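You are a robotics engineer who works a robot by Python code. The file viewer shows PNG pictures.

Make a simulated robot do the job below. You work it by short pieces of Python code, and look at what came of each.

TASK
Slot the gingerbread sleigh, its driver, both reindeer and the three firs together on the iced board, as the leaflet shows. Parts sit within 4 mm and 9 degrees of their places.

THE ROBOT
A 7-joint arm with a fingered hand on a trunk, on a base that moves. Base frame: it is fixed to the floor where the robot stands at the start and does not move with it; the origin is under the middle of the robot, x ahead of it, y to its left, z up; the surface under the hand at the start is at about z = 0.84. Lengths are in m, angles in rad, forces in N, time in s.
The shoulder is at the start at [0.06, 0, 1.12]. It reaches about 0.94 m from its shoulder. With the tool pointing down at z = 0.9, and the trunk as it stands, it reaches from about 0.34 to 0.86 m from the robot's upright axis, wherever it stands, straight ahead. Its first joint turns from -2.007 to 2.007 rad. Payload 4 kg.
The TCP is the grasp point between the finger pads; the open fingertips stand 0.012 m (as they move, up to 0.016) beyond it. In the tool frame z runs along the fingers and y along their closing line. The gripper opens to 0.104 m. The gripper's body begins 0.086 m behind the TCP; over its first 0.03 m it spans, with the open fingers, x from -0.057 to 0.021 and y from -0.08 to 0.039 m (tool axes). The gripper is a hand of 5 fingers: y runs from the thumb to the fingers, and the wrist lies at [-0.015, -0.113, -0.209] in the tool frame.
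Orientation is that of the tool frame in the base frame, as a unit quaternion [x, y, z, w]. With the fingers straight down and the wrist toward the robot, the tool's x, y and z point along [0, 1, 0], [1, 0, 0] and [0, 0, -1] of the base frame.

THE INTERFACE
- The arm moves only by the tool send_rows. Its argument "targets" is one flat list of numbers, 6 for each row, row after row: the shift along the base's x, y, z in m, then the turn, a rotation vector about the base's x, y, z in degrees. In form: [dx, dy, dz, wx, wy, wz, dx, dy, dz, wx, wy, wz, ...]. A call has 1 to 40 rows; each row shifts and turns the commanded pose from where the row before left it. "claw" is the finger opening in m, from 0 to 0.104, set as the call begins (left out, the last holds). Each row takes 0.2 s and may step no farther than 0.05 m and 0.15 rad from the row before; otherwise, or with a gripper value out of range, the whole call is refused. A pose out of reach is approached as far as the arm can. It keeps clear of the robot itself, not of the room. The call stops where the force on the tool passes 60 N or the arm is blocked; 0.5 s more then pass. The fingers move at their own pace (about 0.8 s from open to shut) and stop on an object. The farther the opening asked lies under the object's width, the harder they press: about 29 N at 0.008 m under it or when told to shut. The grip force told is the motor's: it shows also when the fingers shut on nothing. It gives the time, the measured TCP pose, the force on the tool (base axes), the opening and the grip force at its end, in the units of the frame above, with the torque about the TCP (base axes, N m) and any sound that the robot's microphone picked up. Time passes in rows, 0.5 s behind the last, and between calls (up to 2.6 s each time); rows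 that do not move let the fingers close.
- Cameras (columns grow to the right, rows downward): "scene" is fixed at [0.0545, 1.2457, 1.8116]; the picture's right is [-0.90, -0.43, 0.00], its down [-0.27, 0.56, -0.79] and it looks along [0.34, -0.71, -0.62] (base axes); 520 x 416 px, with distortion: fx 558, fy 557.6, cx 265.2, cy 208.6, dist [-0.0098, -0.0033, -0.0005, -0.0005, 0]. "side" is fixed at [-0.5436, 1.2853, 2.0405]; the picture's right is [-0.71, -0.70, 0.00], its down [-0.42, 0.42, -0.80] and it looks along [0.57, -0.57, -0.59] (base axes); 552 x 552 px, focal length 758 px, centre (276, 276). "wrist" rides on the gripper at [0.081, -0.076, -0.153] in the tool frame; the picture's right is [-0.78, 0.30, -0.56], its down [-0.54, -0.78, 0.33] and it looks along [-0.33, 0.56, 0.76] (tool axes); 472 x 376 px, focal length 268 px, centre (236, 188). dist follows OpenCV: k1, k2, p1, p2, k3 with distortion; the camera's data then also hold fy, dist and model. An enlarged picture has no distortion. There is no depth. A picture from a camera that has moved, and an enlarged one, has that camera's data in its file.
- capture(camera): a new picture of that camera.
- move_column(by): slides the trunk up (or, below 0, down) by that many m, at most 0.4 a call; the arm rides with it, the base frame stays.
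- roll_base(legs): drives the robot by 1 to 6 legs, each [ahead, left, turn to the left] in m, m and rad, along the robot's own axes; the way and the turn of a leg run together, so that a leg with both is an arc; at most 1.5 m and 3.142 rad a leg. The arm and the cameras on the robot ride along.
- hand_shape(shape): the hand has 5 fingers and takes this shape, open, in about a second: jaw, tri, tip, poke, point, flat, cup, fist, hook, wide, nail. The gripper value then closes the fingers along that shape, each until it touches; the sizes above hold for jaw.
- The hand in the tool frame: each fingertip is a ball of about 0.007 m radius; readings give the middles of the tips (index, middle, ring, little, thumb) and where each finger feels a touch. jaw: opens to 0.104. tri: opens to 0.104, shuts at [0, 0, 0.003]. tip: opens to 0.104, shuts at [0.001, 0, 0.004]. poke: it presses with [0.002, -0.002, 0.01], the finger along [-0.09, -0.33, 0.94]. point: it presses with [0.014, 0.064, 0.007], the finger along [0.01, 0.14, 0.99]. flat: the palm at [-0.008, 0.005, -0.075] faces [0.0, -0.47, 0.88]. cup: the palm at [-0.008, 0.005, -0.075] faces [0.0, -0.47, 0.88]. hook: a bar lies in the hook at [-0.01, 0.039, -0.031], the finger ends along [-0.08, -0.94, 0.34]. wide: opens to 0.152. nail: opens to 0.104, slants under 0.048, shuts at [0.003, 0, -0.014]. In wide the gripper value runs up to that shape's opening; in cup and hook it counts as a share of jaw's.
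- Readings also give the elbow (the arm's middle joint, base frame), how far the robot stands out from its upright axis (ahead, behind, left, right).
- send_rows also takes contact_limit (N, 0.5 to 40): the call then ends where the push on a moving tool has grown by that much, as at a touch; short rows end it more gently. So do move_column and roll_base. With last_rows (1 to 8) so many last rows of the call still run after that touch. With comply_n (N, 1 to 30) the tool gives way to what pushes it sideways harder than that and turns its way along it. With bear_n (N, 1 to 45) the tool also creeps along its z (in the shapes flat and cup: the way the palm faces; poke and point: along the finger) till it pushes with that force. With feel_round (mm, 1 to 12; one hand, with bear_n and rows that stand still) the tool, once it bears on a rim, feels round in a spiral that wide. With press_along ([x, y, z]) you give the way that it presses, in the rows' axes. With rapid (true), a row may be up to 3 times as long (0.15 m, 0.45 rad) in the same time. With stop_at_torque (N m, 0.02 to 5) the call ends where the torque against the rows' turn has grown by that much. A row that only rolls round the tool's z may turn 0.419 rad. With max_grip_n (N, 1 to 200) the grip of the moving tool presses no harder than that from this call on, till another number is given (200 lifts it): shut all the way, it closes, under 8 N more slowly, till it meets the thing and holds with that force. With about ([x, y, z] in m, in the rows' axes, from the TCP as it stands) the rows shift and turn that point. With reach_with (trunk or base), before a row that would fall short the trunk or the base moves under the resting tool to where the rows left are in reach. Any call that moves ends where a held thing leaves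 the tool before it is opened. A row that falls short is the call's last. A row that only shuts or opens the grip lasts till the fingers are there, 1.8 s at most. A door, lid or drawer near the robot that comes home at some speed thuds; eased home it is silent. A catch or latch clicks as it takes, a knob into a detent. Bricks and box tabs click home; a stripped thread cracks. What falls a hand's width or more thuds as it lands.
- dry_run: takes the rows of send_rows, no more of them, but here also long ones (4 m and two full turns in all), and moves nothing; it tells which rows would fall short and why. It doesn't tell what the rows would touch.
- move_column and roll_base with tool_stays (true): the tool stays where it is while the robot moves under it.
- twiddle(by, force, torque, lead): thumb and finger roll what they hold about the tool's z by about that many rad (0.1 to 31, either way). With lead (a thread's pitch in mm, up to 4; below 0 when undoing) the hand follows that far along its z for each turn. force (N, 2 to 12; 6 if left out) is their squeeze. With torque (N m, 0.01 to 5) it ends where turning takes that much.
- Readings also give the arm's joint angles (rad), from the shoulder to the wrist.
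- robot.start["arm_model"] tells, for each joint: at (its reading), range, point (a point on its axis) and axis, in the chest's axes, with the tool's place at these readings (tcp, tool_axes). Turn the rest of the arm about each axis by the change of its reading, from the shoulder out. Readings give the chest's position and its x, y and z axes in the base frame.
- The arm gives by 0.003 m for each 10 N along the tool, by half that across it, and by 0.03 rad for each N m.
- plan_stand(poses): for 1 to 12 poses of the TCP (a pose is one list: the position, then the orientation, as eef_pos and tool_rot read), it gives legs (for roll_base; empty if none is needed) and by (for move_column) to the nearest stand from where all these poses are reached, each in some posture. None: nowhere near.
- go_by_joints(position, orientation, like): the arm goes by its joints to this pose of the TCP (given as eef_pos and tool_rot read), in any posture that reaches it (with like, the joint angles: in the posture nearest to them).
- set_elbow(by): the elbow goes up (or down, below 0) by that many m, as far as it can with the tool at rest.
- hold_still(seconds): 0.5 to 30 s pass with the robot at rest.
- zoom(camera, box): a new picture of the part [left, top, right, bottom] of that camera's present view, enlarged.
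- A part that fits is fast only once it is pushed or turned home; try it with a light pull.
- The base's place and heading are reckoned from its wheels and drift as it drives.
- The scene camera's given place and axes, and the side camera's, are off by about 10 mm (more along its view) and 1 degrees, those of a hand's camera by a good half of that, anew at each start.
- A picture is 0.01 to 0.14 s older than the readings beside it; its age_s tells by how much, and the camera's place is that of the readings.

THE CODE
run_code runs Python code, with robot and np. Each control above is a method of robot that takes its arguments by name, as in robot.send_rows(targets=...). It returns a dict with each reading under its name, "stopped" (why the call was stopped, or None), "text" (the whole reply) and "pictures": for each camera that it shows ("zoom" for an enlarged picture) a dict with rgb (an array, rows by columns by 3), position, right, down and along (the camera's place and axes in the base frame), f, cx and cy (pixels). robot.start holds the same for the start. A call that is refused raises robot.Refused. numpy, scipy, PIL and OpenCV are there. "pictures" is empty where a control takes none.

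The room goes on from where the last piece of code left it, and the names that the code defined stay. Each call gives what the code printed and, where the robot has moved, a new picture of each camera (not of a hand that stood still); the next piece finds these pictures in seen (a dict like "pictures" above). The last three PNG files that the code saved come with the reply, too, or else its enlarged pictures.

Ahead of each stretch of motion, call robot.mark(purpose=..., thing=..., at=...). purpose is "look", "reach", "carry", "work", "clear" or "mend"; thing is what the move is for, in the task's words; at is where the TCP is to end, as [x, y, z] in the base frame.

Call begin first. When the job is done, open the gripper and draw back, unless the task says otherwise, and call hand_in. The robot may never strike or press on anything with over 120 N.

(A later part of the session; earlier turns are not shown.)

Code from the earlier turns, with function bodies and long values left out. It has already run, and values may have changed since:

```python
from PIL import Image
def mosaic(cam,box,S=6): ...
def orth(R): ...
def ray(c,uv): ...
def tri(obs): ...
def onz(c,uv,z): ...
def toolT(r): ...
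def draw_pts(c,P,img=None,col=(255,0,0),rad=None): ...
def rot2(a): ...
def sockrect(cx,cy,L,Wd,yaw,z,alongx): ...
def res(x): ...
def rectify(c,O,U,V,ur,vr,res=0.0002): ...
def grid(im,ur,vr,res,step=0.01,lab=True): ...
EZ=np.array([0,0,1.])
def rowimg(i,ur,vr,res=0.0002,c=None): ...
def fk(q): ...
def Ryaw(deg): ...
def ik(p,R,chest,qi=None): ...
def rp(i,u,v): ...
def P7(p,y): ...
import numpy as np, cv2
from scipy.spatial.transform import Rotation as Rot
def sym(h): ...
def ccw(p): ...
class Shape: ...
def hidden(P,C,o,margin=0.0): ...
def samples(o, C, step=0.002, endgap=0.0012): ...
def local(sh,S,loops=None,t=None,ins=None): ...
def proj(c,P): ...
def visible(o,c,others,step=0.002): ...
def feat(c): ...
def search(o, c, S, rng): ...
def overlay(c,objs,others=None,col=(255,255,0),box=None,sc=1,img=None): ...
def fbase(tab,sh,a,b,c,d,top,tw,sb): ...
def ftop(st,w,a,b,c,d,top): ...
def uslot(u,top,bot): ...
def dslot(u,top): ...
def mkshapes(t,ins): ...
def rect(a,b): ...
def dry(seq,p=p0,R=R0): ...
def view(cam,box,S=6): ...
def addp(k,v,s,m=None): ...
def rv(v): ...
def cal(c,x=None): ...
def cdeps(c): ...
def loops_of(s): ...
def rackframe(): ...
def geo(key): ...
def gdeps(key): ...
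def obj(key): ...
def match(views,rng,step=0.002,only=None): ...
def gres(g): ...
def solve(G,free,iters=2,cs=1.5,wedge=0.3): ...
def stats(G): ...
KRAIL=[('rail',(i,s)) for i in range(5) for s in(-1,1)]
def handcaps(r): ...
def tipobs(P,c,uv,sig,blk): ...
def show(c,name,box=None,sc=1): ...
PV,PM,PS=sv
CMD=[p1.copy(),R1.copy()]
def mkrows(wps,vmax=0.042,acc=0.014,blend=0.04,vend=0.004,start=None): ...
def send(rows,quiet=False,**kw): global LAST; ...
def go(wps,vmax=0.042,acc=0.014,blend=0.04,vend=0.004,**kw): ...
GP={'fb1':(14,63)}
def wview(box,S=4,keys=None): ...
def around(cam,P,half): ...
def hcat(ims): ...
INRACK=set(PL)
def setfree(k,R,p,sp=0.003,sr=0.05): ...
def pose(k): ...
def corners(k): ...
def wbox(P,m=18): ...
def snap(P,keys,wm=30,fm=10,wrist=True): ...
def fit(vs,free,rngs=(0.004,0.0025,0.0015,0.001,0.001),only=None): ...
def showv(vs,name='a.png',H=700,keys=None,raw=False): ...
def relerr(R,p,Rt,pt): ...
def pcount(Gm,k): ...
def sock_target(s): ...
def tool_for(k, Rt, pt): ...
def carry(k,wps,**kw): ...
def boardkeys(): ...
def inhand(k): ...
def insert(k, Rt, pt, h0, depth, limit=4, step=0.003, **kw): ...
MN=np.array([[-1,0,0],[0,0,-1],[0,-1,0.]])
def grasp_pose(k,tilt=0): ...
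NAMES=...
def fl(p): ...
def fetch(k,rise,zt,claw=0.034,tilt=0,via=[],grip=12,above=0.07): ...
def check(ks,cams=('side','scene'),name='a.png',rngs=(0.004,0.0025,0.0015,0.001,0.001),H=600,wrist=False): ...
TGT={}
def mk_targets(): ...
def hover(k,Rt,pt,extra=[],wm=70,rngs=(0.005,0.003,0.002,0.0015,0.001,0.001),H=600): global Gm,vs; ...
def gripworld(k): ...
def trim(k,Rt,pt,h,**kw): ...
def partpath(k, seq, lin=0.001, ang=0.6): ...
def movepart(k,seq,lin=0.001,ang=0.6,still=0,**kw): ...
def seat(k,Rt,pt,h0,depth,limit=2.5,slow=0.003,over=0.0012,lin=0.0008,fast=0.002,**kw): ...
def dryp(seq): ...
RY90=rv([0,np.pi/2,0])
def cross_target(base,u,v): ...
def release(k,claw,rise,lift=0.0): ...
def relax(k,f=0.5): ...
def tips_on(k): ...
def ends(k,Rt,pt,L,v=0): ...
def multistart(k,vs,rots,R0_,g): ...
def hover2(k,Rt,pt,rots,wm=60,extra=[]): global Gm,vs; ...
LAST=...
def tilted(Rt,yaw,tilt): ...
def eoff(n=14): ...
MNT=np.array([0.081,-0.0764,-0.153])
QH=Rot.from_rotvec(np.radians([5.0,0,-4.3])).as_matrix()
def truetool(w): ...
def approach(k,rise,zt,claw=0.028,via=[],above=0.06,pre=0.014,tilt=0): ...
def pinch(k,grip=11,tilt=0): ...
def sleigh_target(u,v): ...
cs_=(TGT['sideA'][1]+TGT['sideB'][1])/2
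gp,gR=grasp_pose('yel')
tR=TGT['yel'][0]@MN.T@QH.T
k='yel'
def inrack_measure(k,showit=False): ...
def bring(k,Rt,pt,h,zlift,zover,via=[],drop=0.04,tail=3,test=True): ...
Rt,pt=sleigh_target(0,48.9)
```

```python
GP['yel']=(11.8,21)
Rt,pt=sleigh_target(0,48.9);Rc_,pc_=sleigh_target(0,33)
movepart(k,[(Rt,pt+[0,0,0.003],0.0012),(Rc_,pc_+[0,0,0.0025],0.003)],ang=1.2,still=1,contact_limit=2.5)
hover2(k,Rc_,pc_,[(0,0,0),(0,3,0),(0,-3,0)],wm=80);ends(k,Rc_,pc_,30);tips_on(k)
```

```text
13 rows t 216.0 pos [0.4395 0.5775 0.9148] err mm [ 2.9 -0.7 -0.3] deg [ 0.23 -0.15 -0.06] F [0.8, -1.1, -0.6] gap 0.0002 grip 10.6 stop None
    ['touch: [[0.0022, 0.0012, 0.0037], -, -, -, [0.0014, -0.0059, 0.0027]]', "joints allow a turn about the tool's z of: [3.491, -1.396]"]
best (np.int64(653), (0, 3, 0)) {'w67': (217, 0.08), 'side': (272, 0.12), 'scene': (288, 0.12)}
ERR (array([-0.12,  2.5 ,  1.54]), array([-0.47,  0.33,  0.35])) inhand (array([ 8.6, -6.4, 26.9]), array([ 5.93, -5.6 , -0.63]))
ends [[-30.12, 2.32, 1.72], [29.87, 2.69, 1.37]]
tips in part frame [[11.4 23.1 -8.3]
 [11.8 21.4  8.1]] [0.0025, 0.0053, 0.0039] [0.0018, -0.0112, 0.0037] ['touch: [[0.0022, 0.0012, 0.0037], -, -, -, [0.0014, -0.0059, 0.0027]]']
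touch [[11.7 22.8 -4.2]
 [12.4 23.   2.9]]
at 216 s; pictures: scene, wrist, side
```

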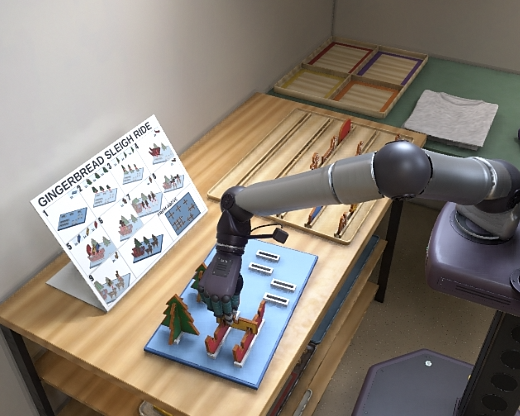

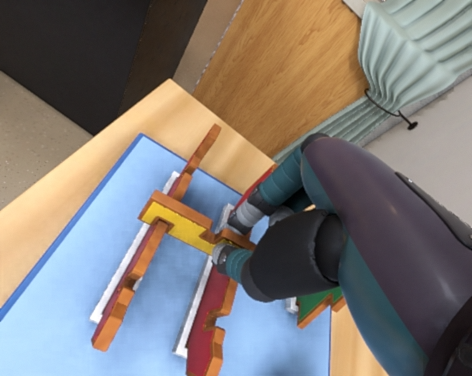

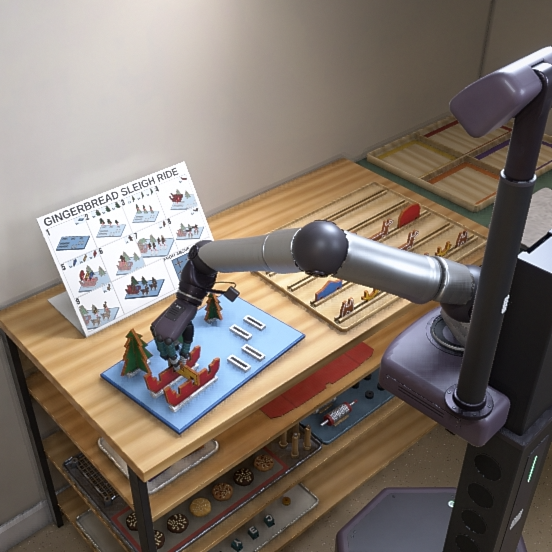

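View /workdir/runs/start0/a.png

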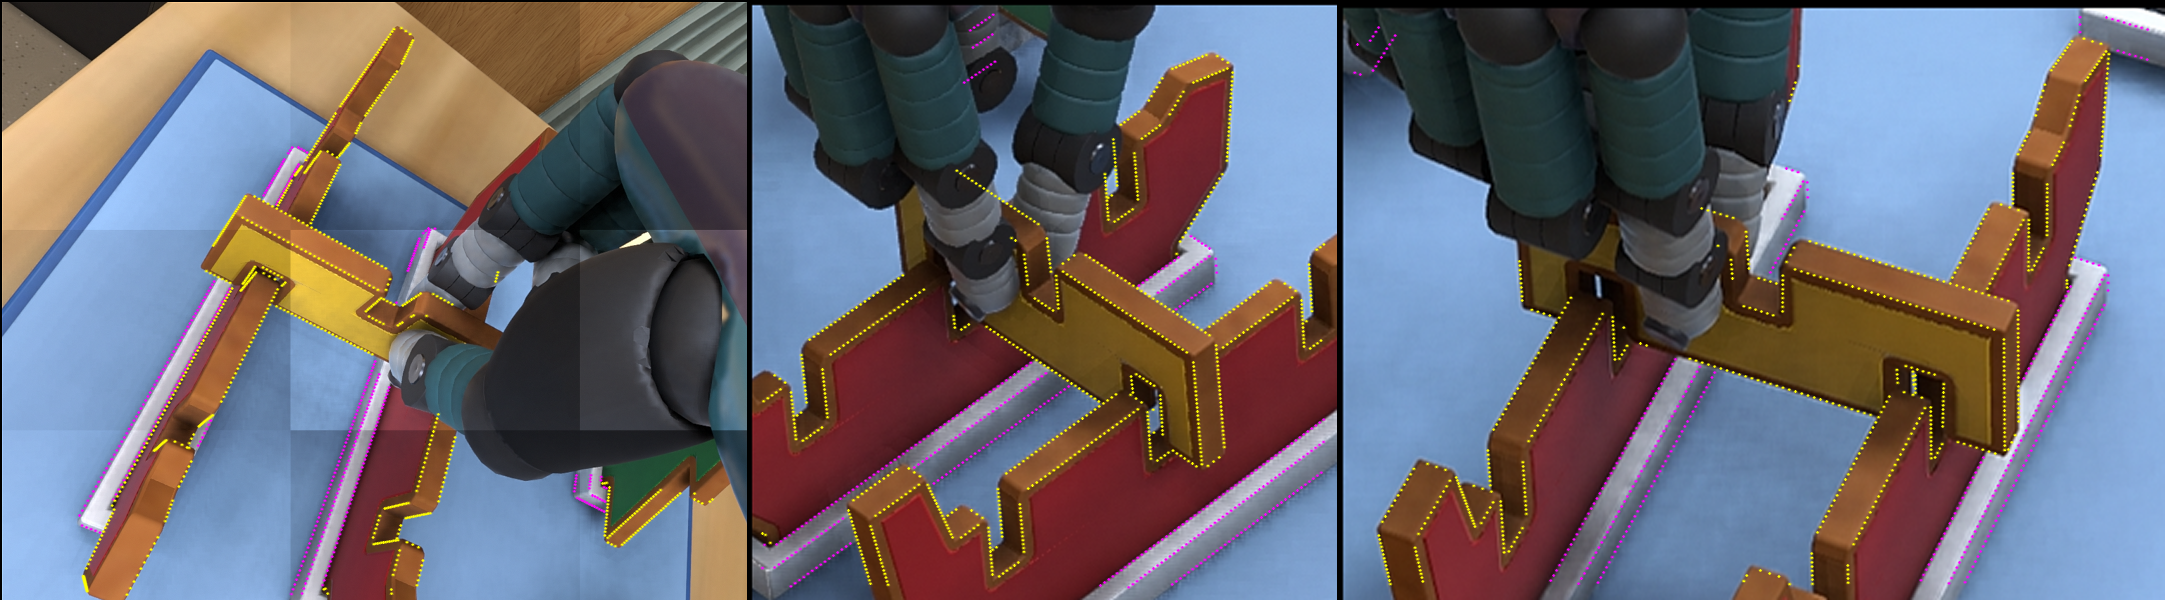

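```python
def showv(vs,name='a.png',H=700,keys=None,raw=False):
    ims=[];H=min(H,450)
    for c in vs:
        sc=H/c['img'].shape[0];sc=min(sc,560/c['img'].shape[1]);objs=[obj(k) for k in c['keys']]
        ims.append(cv2.resize(c['img'],None,fx=sc,fy=sc,interpolation=cv2.INTER_CUBIC) if raw else overlay(cal(c),[o for o in objs if o['sh'].kind!='rail'],objs,sc=sc))
    Image.fromarray(hcat(ims)).save(name)
Rs_,ps_=sleigh_target(0,15.2)
movepart(k,[(Rc_,pc_+[0,0,0.0018],0.0006),(Rc_,pc_-[0,0,0.004],0.0012),(Rs_,ps_+[0,0,0.002],0.003),(Rs_,ps_-[0,0,0.0012],0.0016)],contact_limit=2.5)
hover2(k,*TGT[k],[(0,0,0),(0,0,3),(0,0,-3)],wm=80)
```

```text
14 rows t 219.6 pos [0.4394 0.5809 0.8947] err mm [2.5 1.4 1.1] deg [ 0.12 -0.29  0.26] F [0.1, -0.9, 1.3] gap 0.0003 grip 10.3 stop stopped in row 14: the force on the tool changed by as much as was asked; the commanded pose now lies on the row's line, as far along as the tool got
    ['touch: [[0.0007, 0.0014, 0.0041], -, -, -, [-0.0003, -0.006, 0.0028]]', "joints allow a turn about the tool's z of: [3.491, -1.396]", "stopped in row 14: the force on the tool changed by as much as was asked; the commanded pose now lies on the row's line, as far along as the tool got"]
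best (np.int64(561), (0, 0, -3)) {'w68': (197, 0.09), 'side': (221, 0.12), 'scene': (236, 0.12)}
ERR (array([ 0.8 ,  0.24, -0.3 ]), array([0.2 , 1.13, 0.16])) inhand (array([11.2, -7. , 26. ]), array([ 5.86, -5.44, -1.05]))
at 220 s; pictures: scene, wrist, side, a.png
```

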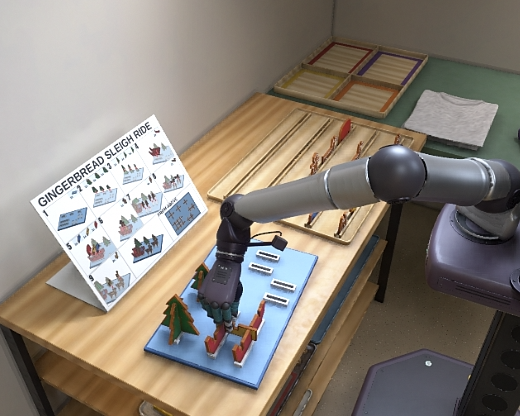

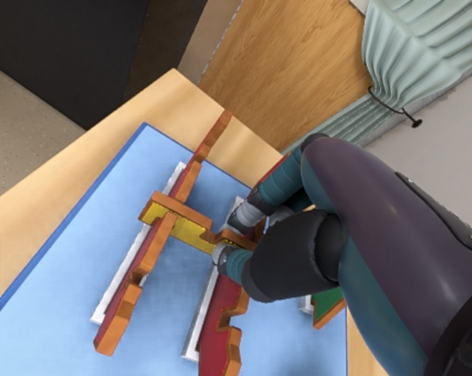

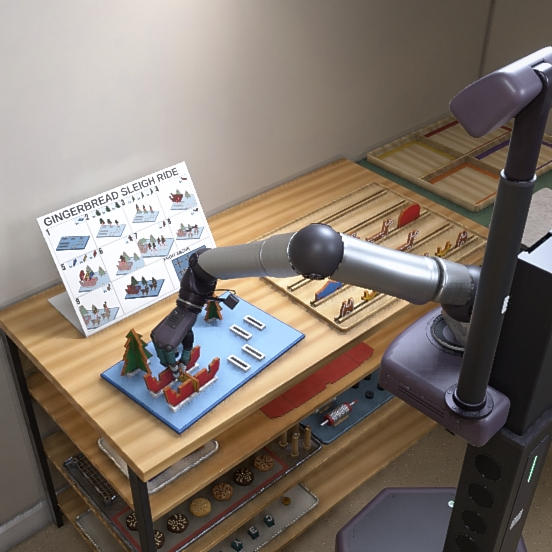

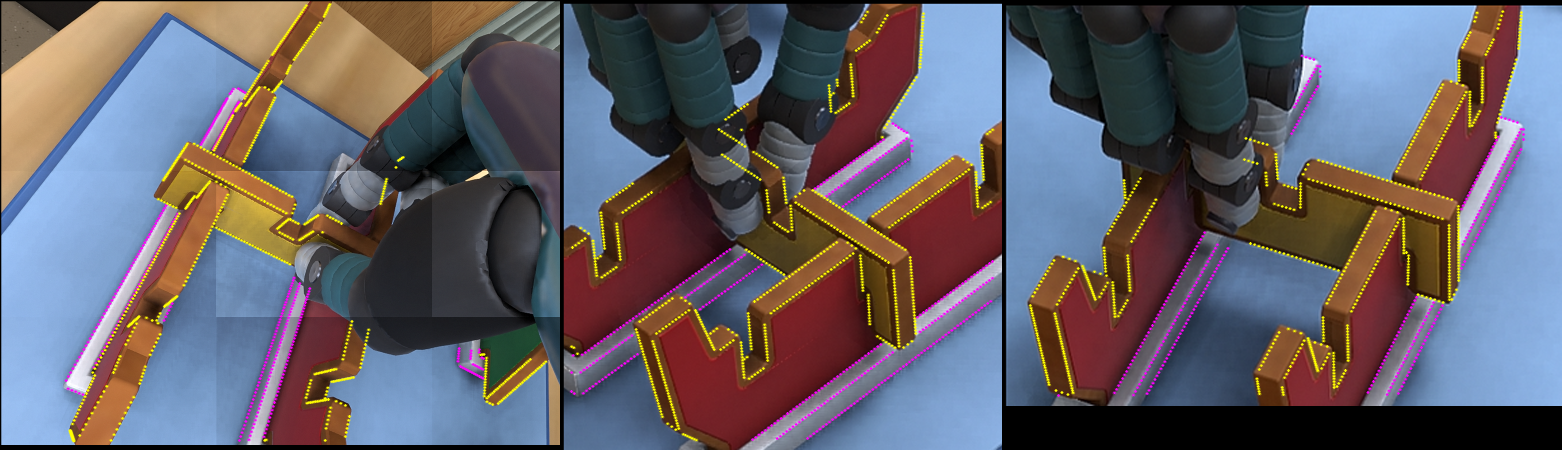

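```python
release('yel',0.022,0.04)
k='blue';gp,gR=grasp_pose(k)
print(dryp([(CMD[0]+[0,0,0.06],CMD[1]),(gp+[0,0,0.08],gR),(gp,gR)]))
approach(k,0.04,0.955);print(LAST['joint angles'],LAST['elbow'])
pinch(k,12);inrack_measure(k,True);tips_on(k);check(['yel']);
```

```text
1 rows t 221.0 pos [0.4393 0.5813 0.8945] err mm [-0.1  0.4 -0.2] deg [ 0.11  0.   -0.01] F [-0.1, 0.7, 0.3] gap 0.0233 grip 0.0 stop None
    ['mean force: [0.15, -0.32, 0.16]', "joints allow a turn about the tool's z of: [3.491, -1.396]"]
every row is in reach
fingertips at the last pose, as now bent (base frame): [[0.442, 0.096, 0.881], [0.414, 0.091, 0.931], [0.407, 0.076, 0.938], [0.405, 0.065, 0.945], [0.405, 0.102, 0.879]]
20 rows t 225.5 pos [0.4226 0.0986 0.8988] err mm [-0.9 -1.4  2.1] deg [-0.11 -0.27  0.05] F [0.2, 0.2, -0.3] gap 0.027 grip 0.1 stop None
    ["joints allow a turn about the tool's z of: [5.934, -1.92]"]
[-0.749, 0.984, -1.154, 2.293, 2.293, 0.864, -1.838] [0.2239, 0.3653, 1.3137]
to go [  1.7   2.6 -15.3] by reading [  0.8   1.8 -16.3] {'w69': (238, 0.05)}
3 rows t 226.6 pos [0.4241 0.1013 0.8815] err mm [-1.  -1.2  0.1] deg [-0.11 -0.27  0.05] F [0.3, -0.9, 0.0] gap 0.027 grip 0.1 stop None
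    ["joints allow a turn about the tool's z of: [5.934, -1.92]"]
1 rows t 228.4 pos [0.4241 0.1013 0.8816] err mm [-1.  -1.2  0.2] deg [-0.11 -0.27  0.05] F [-0.8, -0.5, 0.3] gap 0.0025 grip 12.3 stop None
    ['mean force: [0.02, -0.16, -0.1]', 'touch: [[0.0014, 0.0016, 0.004], -, -, -, [-0.0005, -0.0049, 0.0031]]', "joints allow a turn about the tool's z of: [5.934, -1.92]"]
at rack {'w70': (161, 0.04), 'side': (171, 0.14), 'scene': (131, 0.08)} (array([ 0.68,  0.69, -0.32]), array([-2.01, -0.08,  0.69])) (array([-2.3, -5.5, 36.3]), array([ 7.04, -0.77, -4.26]))
tips in part frame [[-0.8 33.8 -6.9]
 [-0.7 32.7  8.8]] [0.0009, 0.0062, 0.0039] [-0.0003, -0.0095, 0.003] ['touch: [[0.0014, 0.0016, 0.004], -, -, -, [-0.0005, -0.0049, 0.0031]]']
touch [[-1.6 33.1 -2.4]
 [-0.2 33.2  4.3]]
yel {'side': (323, 0.12), 'scene': (374, 0.09)} (array([ 0.71,  0.2 , -0.29]), array([-0.  ,  0.94,  0.05]))
at 228 s; pictures: scene, wrist, side, b.png, a.png
```

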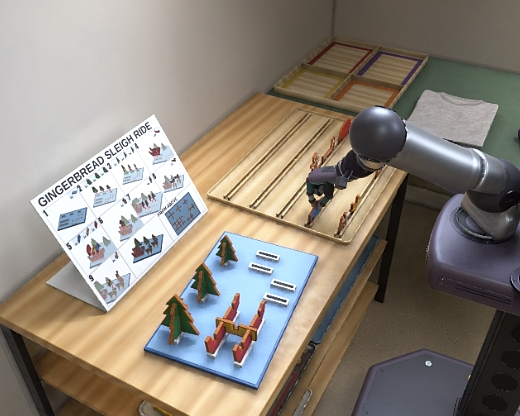

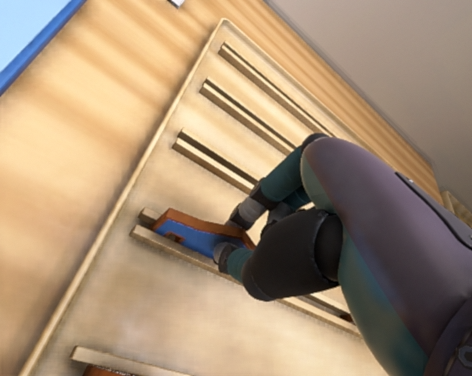

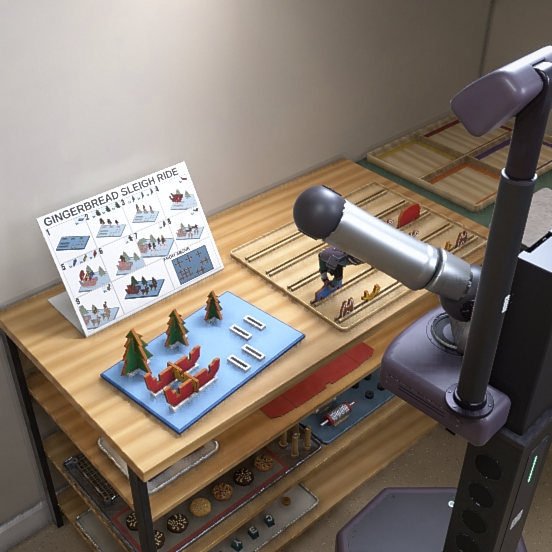

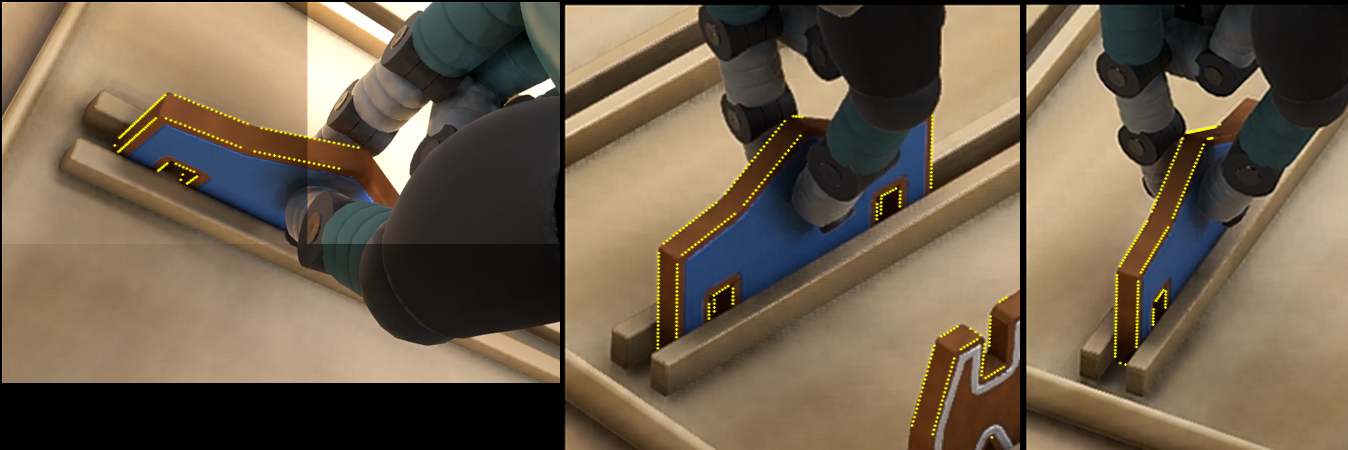

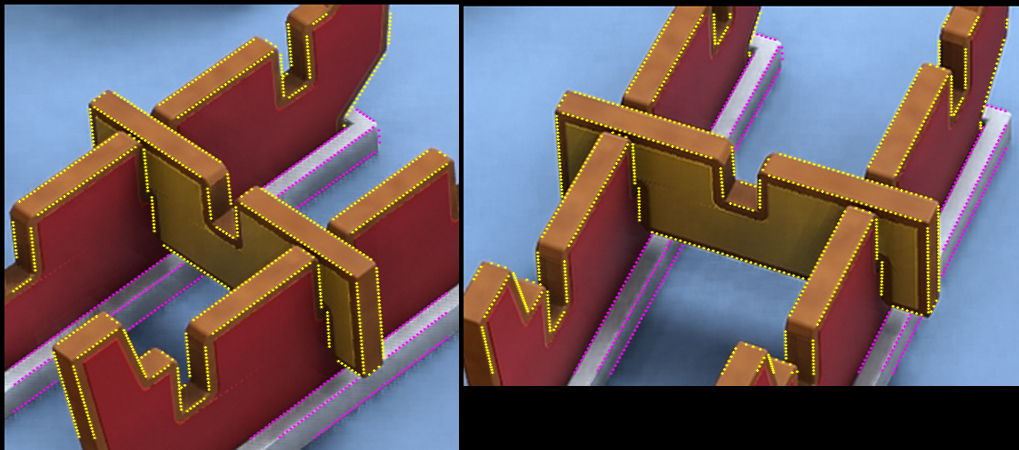

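```python
GP['blue']=(-0.8,33.2)
Rt,pt=sleigh_target(45,48.9)
bring(k,Rt,pt,0.005,0.08,0.035)
hover2(k,Rt,pt,[(0,0,0),(0,4,0),(0,-4,0)],wm=80);ends(k,Rt,pt,30);print(LAST['joint angles'],LAST['elbow'])
```

```text
22 rows t 233.5 pos [0.43   0.5297 0.9451] err mm [ 1.4 -1.6  1.8] deg [-0.24  0.39 -0.09] F [0.3, 0.0, -0.1] gap 0.0025 grip 11.8 stop None
    ['touch: [[0.0011, 0.002, 0.0034], -, -, -, [0.0, -0.0052, 0.0031]]', "joints allow a turn about the tool's z of: [1.222, -1.745]"]
best (np.int64(783), (0, -4, 0)) {'w71': (197, 0.09), 'side': (269, 0.13), 'scene': (373, 0.12)}
ERR (array([-0.08,  4.63,  1.52]), array([ 0.59,  0.64, -0.07])) inhand (array([-0.3, -7. , 36.1]), array([ 6.46, -0.64, -4.9 ]))
ends [[-30.08, 4.66, 1.85], [29.92, 4.59, 1.18]]
[-1.063, 0.948, -0.89, 1.595, 1.653, 1.244, -2.007] [0.1471, 0.415, 1.3244]
at 233 s; pictures: scene, wrist, side, a.png
```

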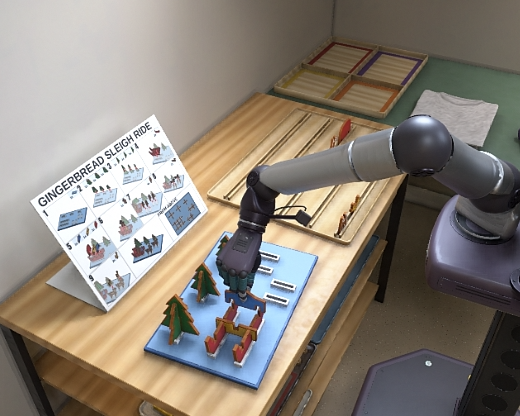

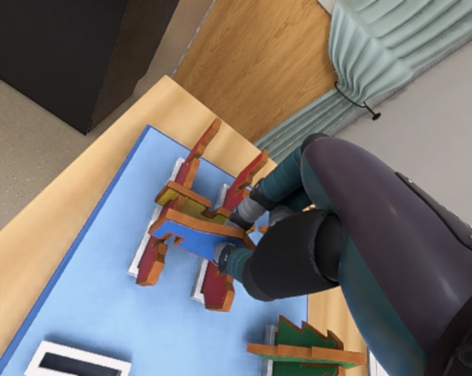

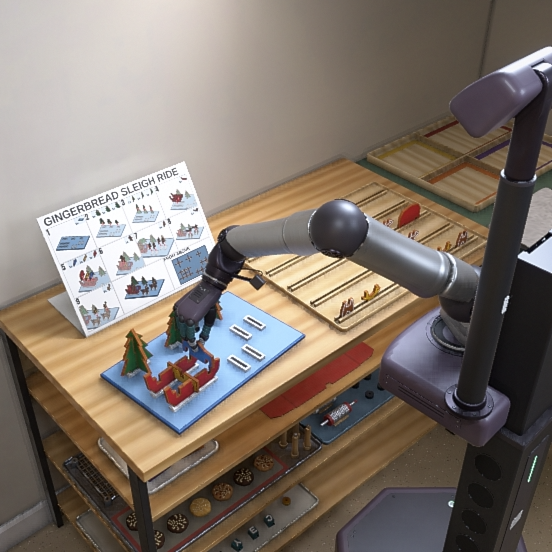

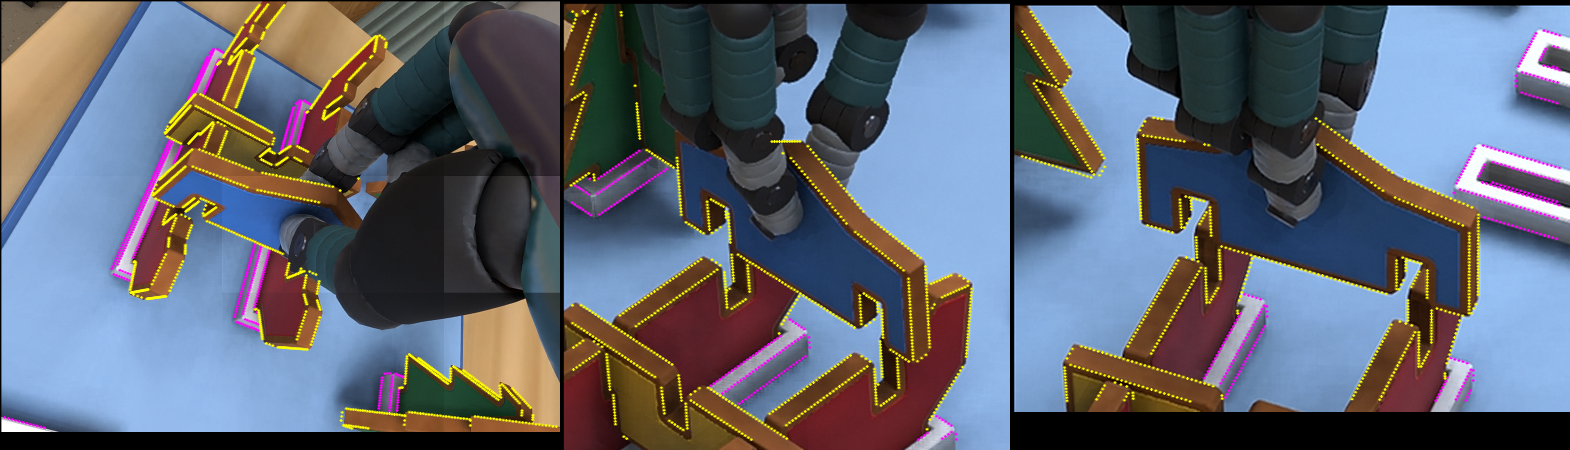

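```python
def cross_in(k,tf,top,crit,seatv,L=30,wm=80,over=0.0008,extra=[]):
    Rt,pt=tf(top);Rc_,pc_=tf(crit);Rs_,ps_=tf(seatv)
    r=movepart(k,[(Rt,pt+[0,0,0.002],0.0013),(Rc_,pc_+[0,0,0.0025],0.003)],ang=1.2,still=1,contact_limit=2.5)
    hover2(k,Rc_,pc_,[(0,0,0),(0,3,0),(0,-3,0)],wm=wm);ends(k,Rc_,pc_,L)
    e,a=relerr(*pose(k),Rc_,pc_)
    if r['stopped'] or np.abs(e[[0,2]]).max()>1.7 or np.abs(a).max()>2 or abs(e[1]-2.5)>1.5: print('PAUSED');return
    movepart(k,[(Rc_,pc_+[0,0,0.0018],0.0007),(Rc_,pc_-[0,0,0.004],0.0012),(Rs_,ps_+[0,0,0.002],0.003),(Rs_,ps_-[0,0,over],0.0015)],contact_limit=2.5)
    hover2(k,*TGT[k],[(0,0,0),(0,0,3),(0,0,-3)],wm=wm)
cross_in(k,lambda v:sleigh_target(45,v),48.9,33,15.7)
```

```text
10 rows t 235.7 pos [0.4283 0.532  0.9246] err mm [-0.3 -1.2 -0.6] deg [-0.12  0.2  -0.15] F [0.9, -1.2, -0.2] gap 0.0026 grip 11.6 stop None
    ['touch: [[0.0035, 0.0015, 0.0041], -, -, -, [0.0028, -0.0051, 0.0029]]', "joints allow a turn about the tool's z of: [1.222, -1.745]"]
best (np.int64(610), (0, 3, 0)) {'w72': (162, 0.12), 'side': (221, 0.1), 'scene': (319, 0.12)}
ERR (array([-2.35,  1.92,  0.66]), array([-0.27,  4.04, -0.21])) inhand (array([ 2. , -7.9, 36.6]), array([ 6.76, -0.21, -8.92]))
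ends [[-32.28, 2.04, 2.77], [27.57, 1.81, -1.46]]
PAUSED
at 236 s; pictures: scene, wrist, side, a.png
```

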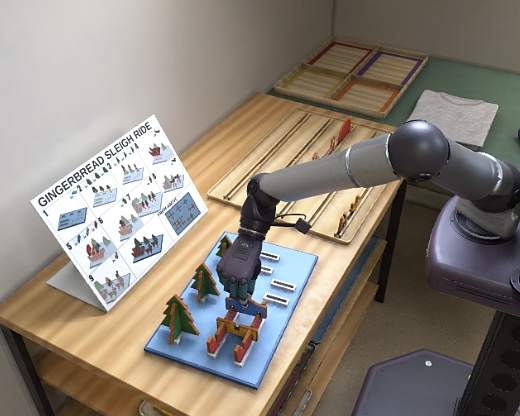

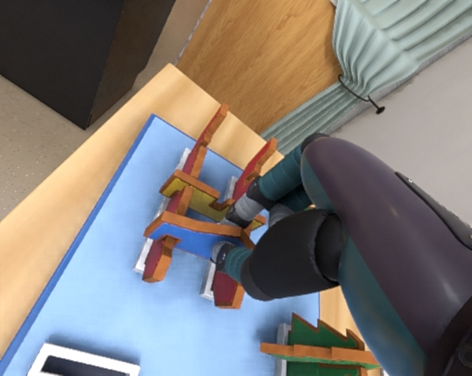

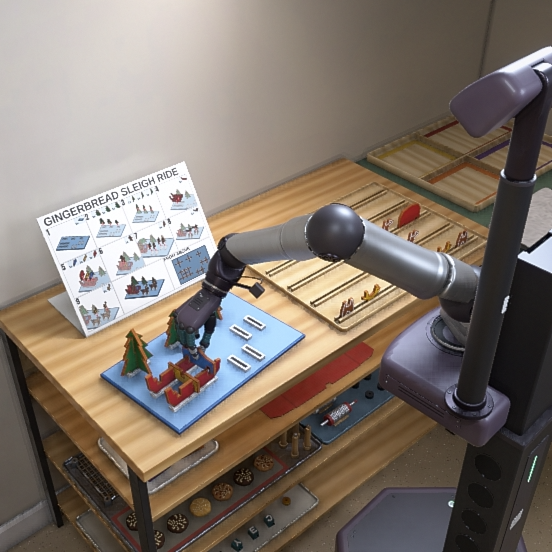

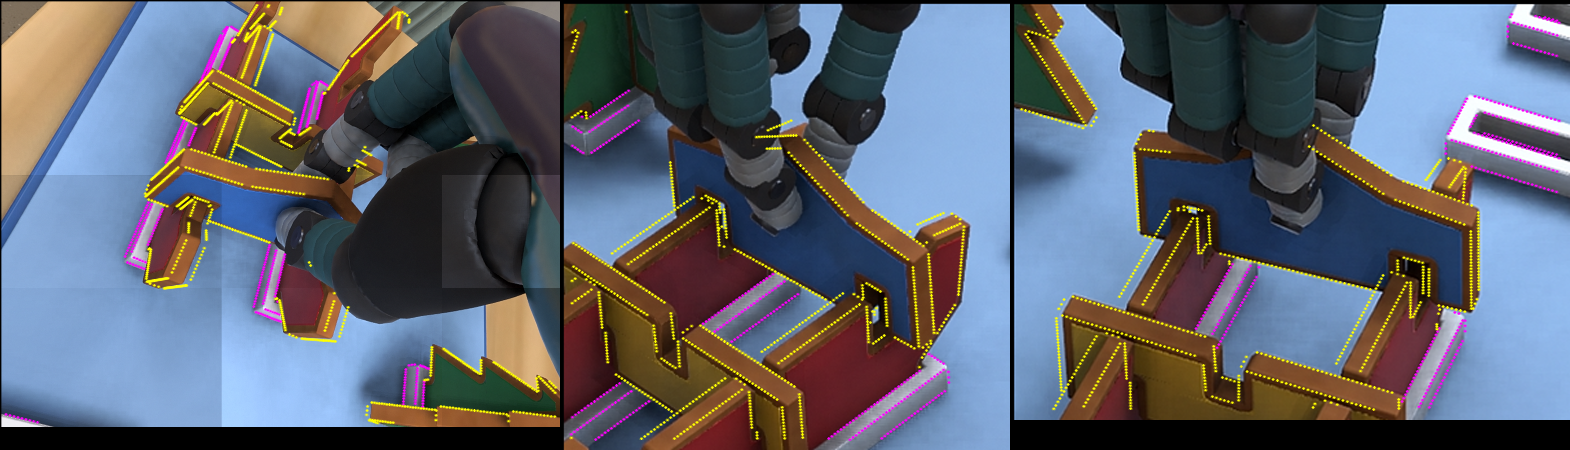

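```python
import inspect
print(CMD, LAST['text'])
for j in ['sideA','sideB','yel']: print(j, relerr(*pose(j),*TGT[j]), TGT[j][1])
print('blue',relerr(*pose('blue'),*TGT['blue']),TGT['blue'])
SAVE_={j:pose(j) for j in ['sideA','sideB','yel','blue']}
hover('blue',*TGT['blue'],extra=['sideA','sideB','yel'],wm=60,H=620)
```

```text
[array([0.4286, 0.5332, 0.9252]), array([[-0.9997,  0.0219, -0.0135],
       [ 0.0203,  0.9935,  0.1121],
       [ 0.0159,  0.1118, -0.9936]])] clock: 235.7
eef_pos: [0.4283, 0.532, 0.9246]
tool_rot: [0.012, 0.998, 0.055, -0.009]
ft_force: [0.9, -1.2, -0.2]
ft_torque: [-0.06, -0.04, 0.02]
finger_gap: 0.0026
grip_force: 11.6
shape: tip
fingertips: [[0.004, 0.0058, 0.0041], [-0.0093, -0.002, -0.0592], [-0.0251, -0.0047, -0.0654], [-0.0372, -0.0061, -0.0701], [0.0019, -0.0101, 0.0033]]
touch: [[0.0035, 0.0015, 0.0041], -, -, -, [0.0028, -0.0051, 0.0029]]
joint angles: [-1.059, 0.976, -0.867, 1.6, 1.679, 1.215, -2.028]
elbow: [0.1531, 0.4213, 1.3147]
joints allow a turn about the tool's z of: [1.222, -1.745]
trunk travel left (down, up): [-0.699, 0.291]
robot x, y, heading: [-0.0496, 0.1674, 0.0]
stands out: [0.546, 0.276, 0.397, 0.276]
chest position: [-0.0487, 0.1711, 1.1188]
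chest axes: [[1.0, -0.0008, -0.0014], [0.0008, 1.0, -0.002], [0.0014, 0.002, 1.0]]
sideA (array([ 0.49, -0.21, -0.5 ]), array([ 0.19, -0.05, -0.02])) [0.3954 0.5738 0.8533]
sideB (array([-0.03, -0.22, -0.52]), array([ 0.18, -0.1 , -0.03])) [0.4553 0.5771 0.8533]
yel (array([ 0.71,  0.2 , -0.29]), array([-0.  ,  0.94,  0.05])) [0.4253 0.5754 0.869 ]
blue (array([-2.  , 18.99,  0.92]), array([-0.28,  4.49, -0.21])) (array([[ 0.9984,  0.    ,  0.0564],
       [ 0.0564,  0.    , -0.9984],
       [ 0.    ,  1.    ,  0.    ]]), array([0.4279, 0.5305, 0.869 ]))
blue {'w73': (163, 0.06), 'side': (225, 0.11), 'scene': (332, 0.12)} ERR (array([-2.2 , 19.27,  0.71]), array([-0.27,  4.43, -0.22])) sd [0.05 0.07 0.07 0.1  0.1  0.06] view [ 1.2 -1.  -0.9 -0.2 -0.9 -0.1] inhand (array([ 2.2, -7.7, 36.4]), array([ 6.75, -0.21, -8.85]))
    sideA {'w73': (309, 0.11), 'side': (479, 0.1), 'scene': (288, 0.17)} (array([ 0.43, -0.07, -0.19]), array([ 2.5 , -0.01, -0.06]))
    sideB {'w73': (197, 0.12), 'side': (383, 0.09), 'scene': (293, 0.15)} (array([-0.43, -0.09, -0.79]), array([ 4.06, -0.14, -0.05]))
    yel {'w73': (230, 0.09), 'side': (328, 0.14), 'scene': (389, 0.11)} (array([-1.2 ,  0.58, -0.28]), array([0.12, 0.66, 0.17]))
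at 236 s; pictures: a.png
```

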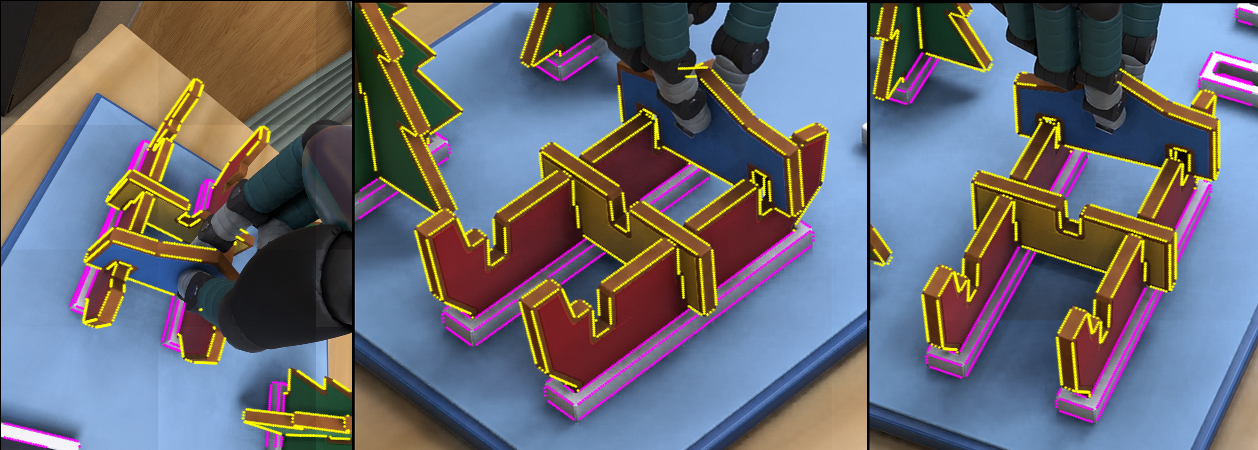

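```python
Rt,pt=TGT['blue']
robot.mark(purpose='mend',thing='sleigh front',at=fl(CMD[0]+[0.002,0,-0.019]))
r=movepart('blue',[(Rt,pt+[0,0,0.0190],0.0007)],ang=1.2,still=1,contact_limit=3)
hover('blue',*TGT['blue'],extra=['sideA','sideB','yel'],wm=60,H=620)
print(LAST['text'].split('fingertips')[1][:260])
```

```text
5 rows t 237.0 pos [0.4307 0.5314 0.9256] err mm [-0.2 -2.2  0.6] deg [-0.07  0.42 -0.21] F [-0.3, -1.0, -0.4] gap 0.0026 grip 11.8 stop None
    ['touch: [[0.0033, 0.0021, 0.004], -, -, -, [0.0034, -0.0046, 0.0032]]', "joints allow a turn about the tool's z of: [1.047, -1.92]"]
blue {'w74': (164, 0.06), 'side': (182, 0.13), 'scene': (333, 0.13)} ERR (array([-1.47, 19.07, -0.28]), array([ 0.06, -0.55, -2.35])) sd [0.05 0.07 0.08 0.1  0.1  0.07] view [ 1.  -1.8 -0.9 -0.1 -1.1  1.1] inhand (array([ 3.7, -7.7, 36.3]), array([ 6.87,  2.1 , -8.16]))
    sideA {'w74': (365, 0.09), 'side': (473, 0.1), 'scene': (392, 0.14)} (array([-0.09, -0.26, -0.31]), array([ 0.17, -0.2 , -0.05]))
    sideB {'w74': (262, 0.11), 'side': (395, 0.08), 'scene': (362, 0.12)} (array([-0.47, -0.36, -0.9 ]), array([ 0.25, -0.09, -0.11]))
    yel {'w74': (244, 0.07), 'side': (320, 0.16), 'scene': (382, 0.11)} (array([ 0.23,  0.23, -0.48]), array([ 0.12,  0.12, -0.  ]))
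: [[0.004, 0.0058, 0.0041], [-0.0093, -0.002, -0.0592], [-0.0251, -0.0047, -0.0654], [-0.0372, -0.0061, -0.0701], [0.0019, -0.0101, 0.0033]]
touch: [[0.0033, 0.0021, 0.004], -, -, -, [0.0034, -0.0046, 0.0032]]
joint angles: [-1.073, 0.962, -0.866, 1.634, 1.716
at 237 s; pictures: scene, wrist, side, a.png
```

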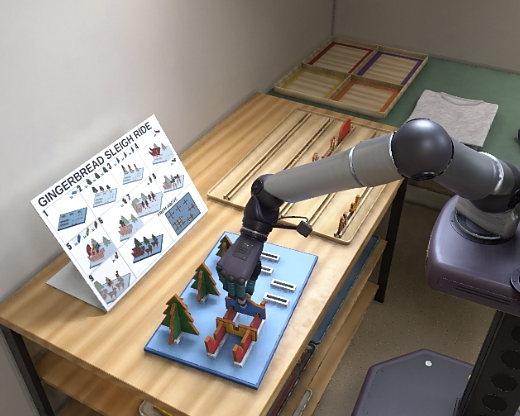

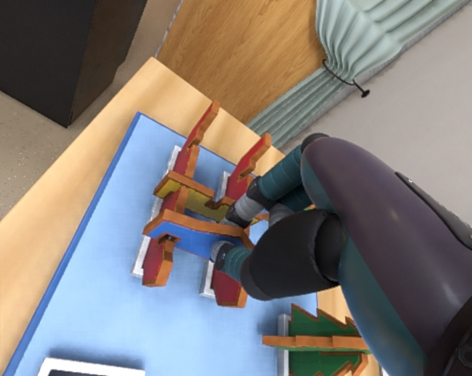

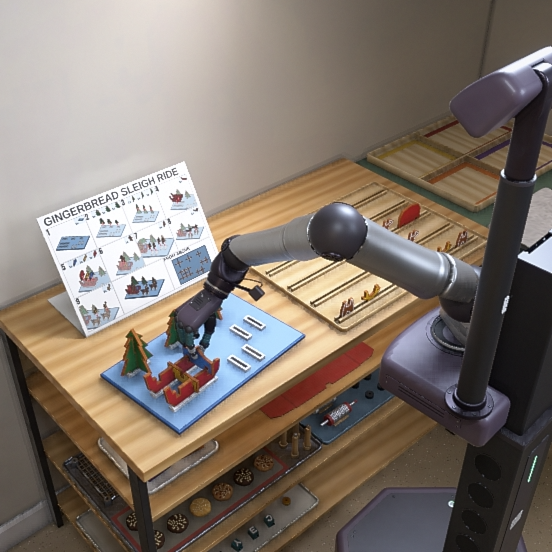

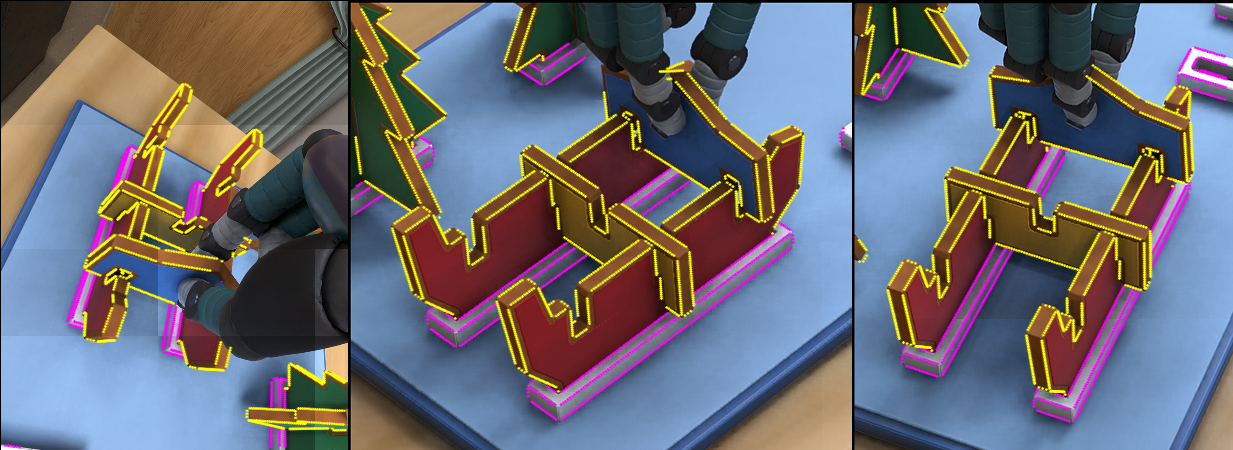

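```python
Rc_,pc_=sleigh_target(45,33)
print(relerr(*pose('blue'),Rc_,pc_))
r=movepart('blue',[(Rc_,pc_+[0,0,0.0012]-Rc_[:,0]*0.0003,0.0007)],ang=1.0,still=1,contact_limit=3)
hover('blue',Rc_,pc_,extra=['sideA','sideB','yel'],wm=60,H=620);ends('blue',Rc_,pc_,30)
```

```text
(array([-1.84,  2.14, -0.05]), array([ 0.07, -0.84, -2.35]))
4 rows t 238.3 pos [0.4305 0.5318 0.9247] err mm [-0.4 -1.9  0.5] deg [-0.15  0.17  0.06] F [0.9, 0.6, -0.5] gap 0.0023 grip 11.6 stop None
    ['touch: [[0.004, 0.0021, 0.0038], -, -, -, [0.0027, -0.0057, 0.0033]]', "joints allow a turn about the tool's z of: [1.222, -2.443]"]
blue {'w75': (156, 0.06), 'side': (170, 0.09), 'scene': (318, 0.11)} ERR (array([-0.44,  0.71, -0.04]), array([ 0.71, -2.34, -0.52])) sd [0.05 0.08 0.08 0.1  0.11 0.07] view [ 1.4 -1.2  0.2 -0.8 -0.2  0.7] inhand (array([ 3.9, -7.7, 36.8]), array([ 6.24,  2.53, -5.78]))
    sideA {'w75': (392, 0.09), 'side': (480, 0.09), 'scene': (391, 0.14)} (array([-0.51, -0.31, -0.35]), array([ 0.16, -0.12, -0.08]))
    sideB {'w75': (257, 0.1), 'side': (396, 0.08), 'scene': (348, 0.12)} (array([ 0.48, -0.35, -0.88]), array([ 0.16, -0.08, -0.11]))
    yel {'w75': (235, 0.07), 'side': (320, 0.14), 'scene': (382, 0.1)} (array([ 0.26,  0.24, -0.26]), array([ 0.15, -0.76,  0.04]))
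ends [[-30.42, 0.99, -1.26], [29.53, 0.43, 1.18]]
at 238 s; pictures: scene, wrist, side, a.png
```

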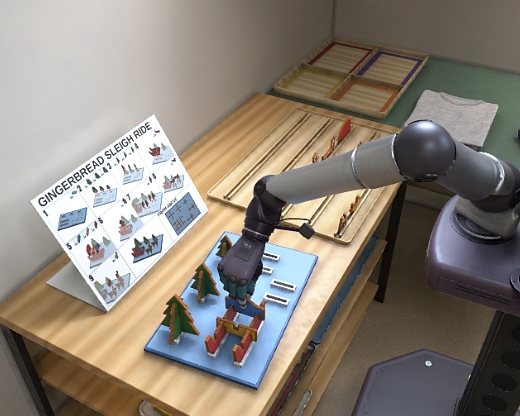

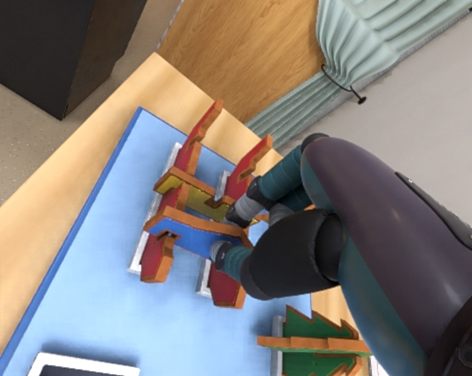

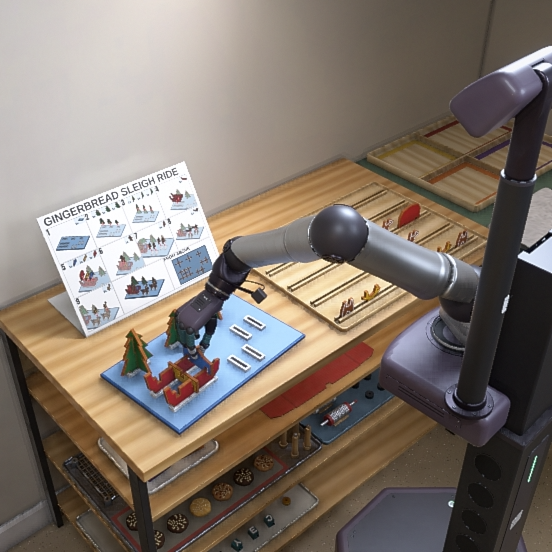

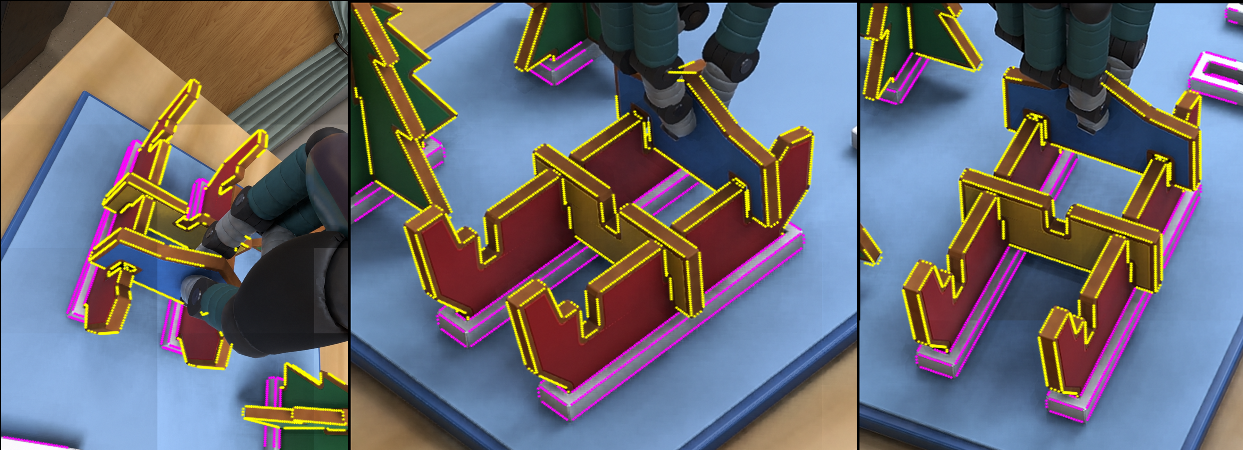

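```python
Rb=TGT['blue'][0]
_,pc_=sleigh_target(45,33);_,ps_=sleigh_target(45,15.7)
Rb2=tilted(Rb,-0.4,0)
robot.mark(purpose='carry',thing='sleigh front',at=fl(CMD[0]-[0,0,0.018]))
r=movepart('blue',[(Rb2,pc_+[0,0,0.0002],0.0007),(Rb2,pc_-[0,0,0.004],0.0012),(Rb2,ps_+[0,0,0.002],0.003),(Rb2,ps_-[0,0,0.0008],0.0015)],ang=1.0,contact_limit=2.5)
hover('blue',*TGT['blue'],extra=['sideA','sideB','yel'],wm=60,H=620)
```

```text
12 rows t 240.0 pos [0.4301 0.5325 0.9234] err mm [-0.9 -1.5 18. ] deg [ 0.13  0.1  -0.25] F [1.0, 0.3, 2.1] gap 0.0023 grip 12.0 stop stopped in row 6: the force on the tool changed by as much as was asked; the commanded pose now lies on the row's line, as far along as the tool got
    ['touch: [[0.0042, 0.0021, 0.0049], -, -, -, [0.003, -0.005, 0.0028]]', "joints allow a turn about the tool's z of: [1.222, -1.745]", "stopped in row 6: the force on the tool changed by as much as was asked; the commanded pose now lies on the row's line, as far along as the tool got"]
blue {'w76': (161, 0.07), 'side': (162, 0.13), 'scene': (318, 0.12)} ERR (array([-1.55, 16.7 , -1.24]), array([ 1.11, -3.43, -2.65])) sd [0.05 0.07 0.08 0.1  0.11 0.07] view [ 0.5 -2.  -1.  -0.6 -0.1 -1.1] inhand (array([ 5.2, -5.3, 37.2]), array([ 5.47,  4.99, -2.84]))
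    sideA {'w76': (363, 0.1), 'side': (466, 0.09), 'scene': (284, 0.16)} (array([-0.52, -0.21, -0.17]), array([ 1.26, -0.12, -0.08]))
    sideB {'w76': (251, 0.11), 'side': (390, 0.09), 'scene': (370, 0.13)} (array([ 0.5 , -0.2 , -0.82]), array([ 2.38, -0.14, -0.08]))
    yel {'w76': (235, 0.08), 'side': (324, 0.14), 'scene': (386, 0.11)} (array([-0.69,  0.41, -0.27]), array([ 0.12, -0.77,  0.16]))
at 240 s; pictures: scene, wrist, side, a.png
```

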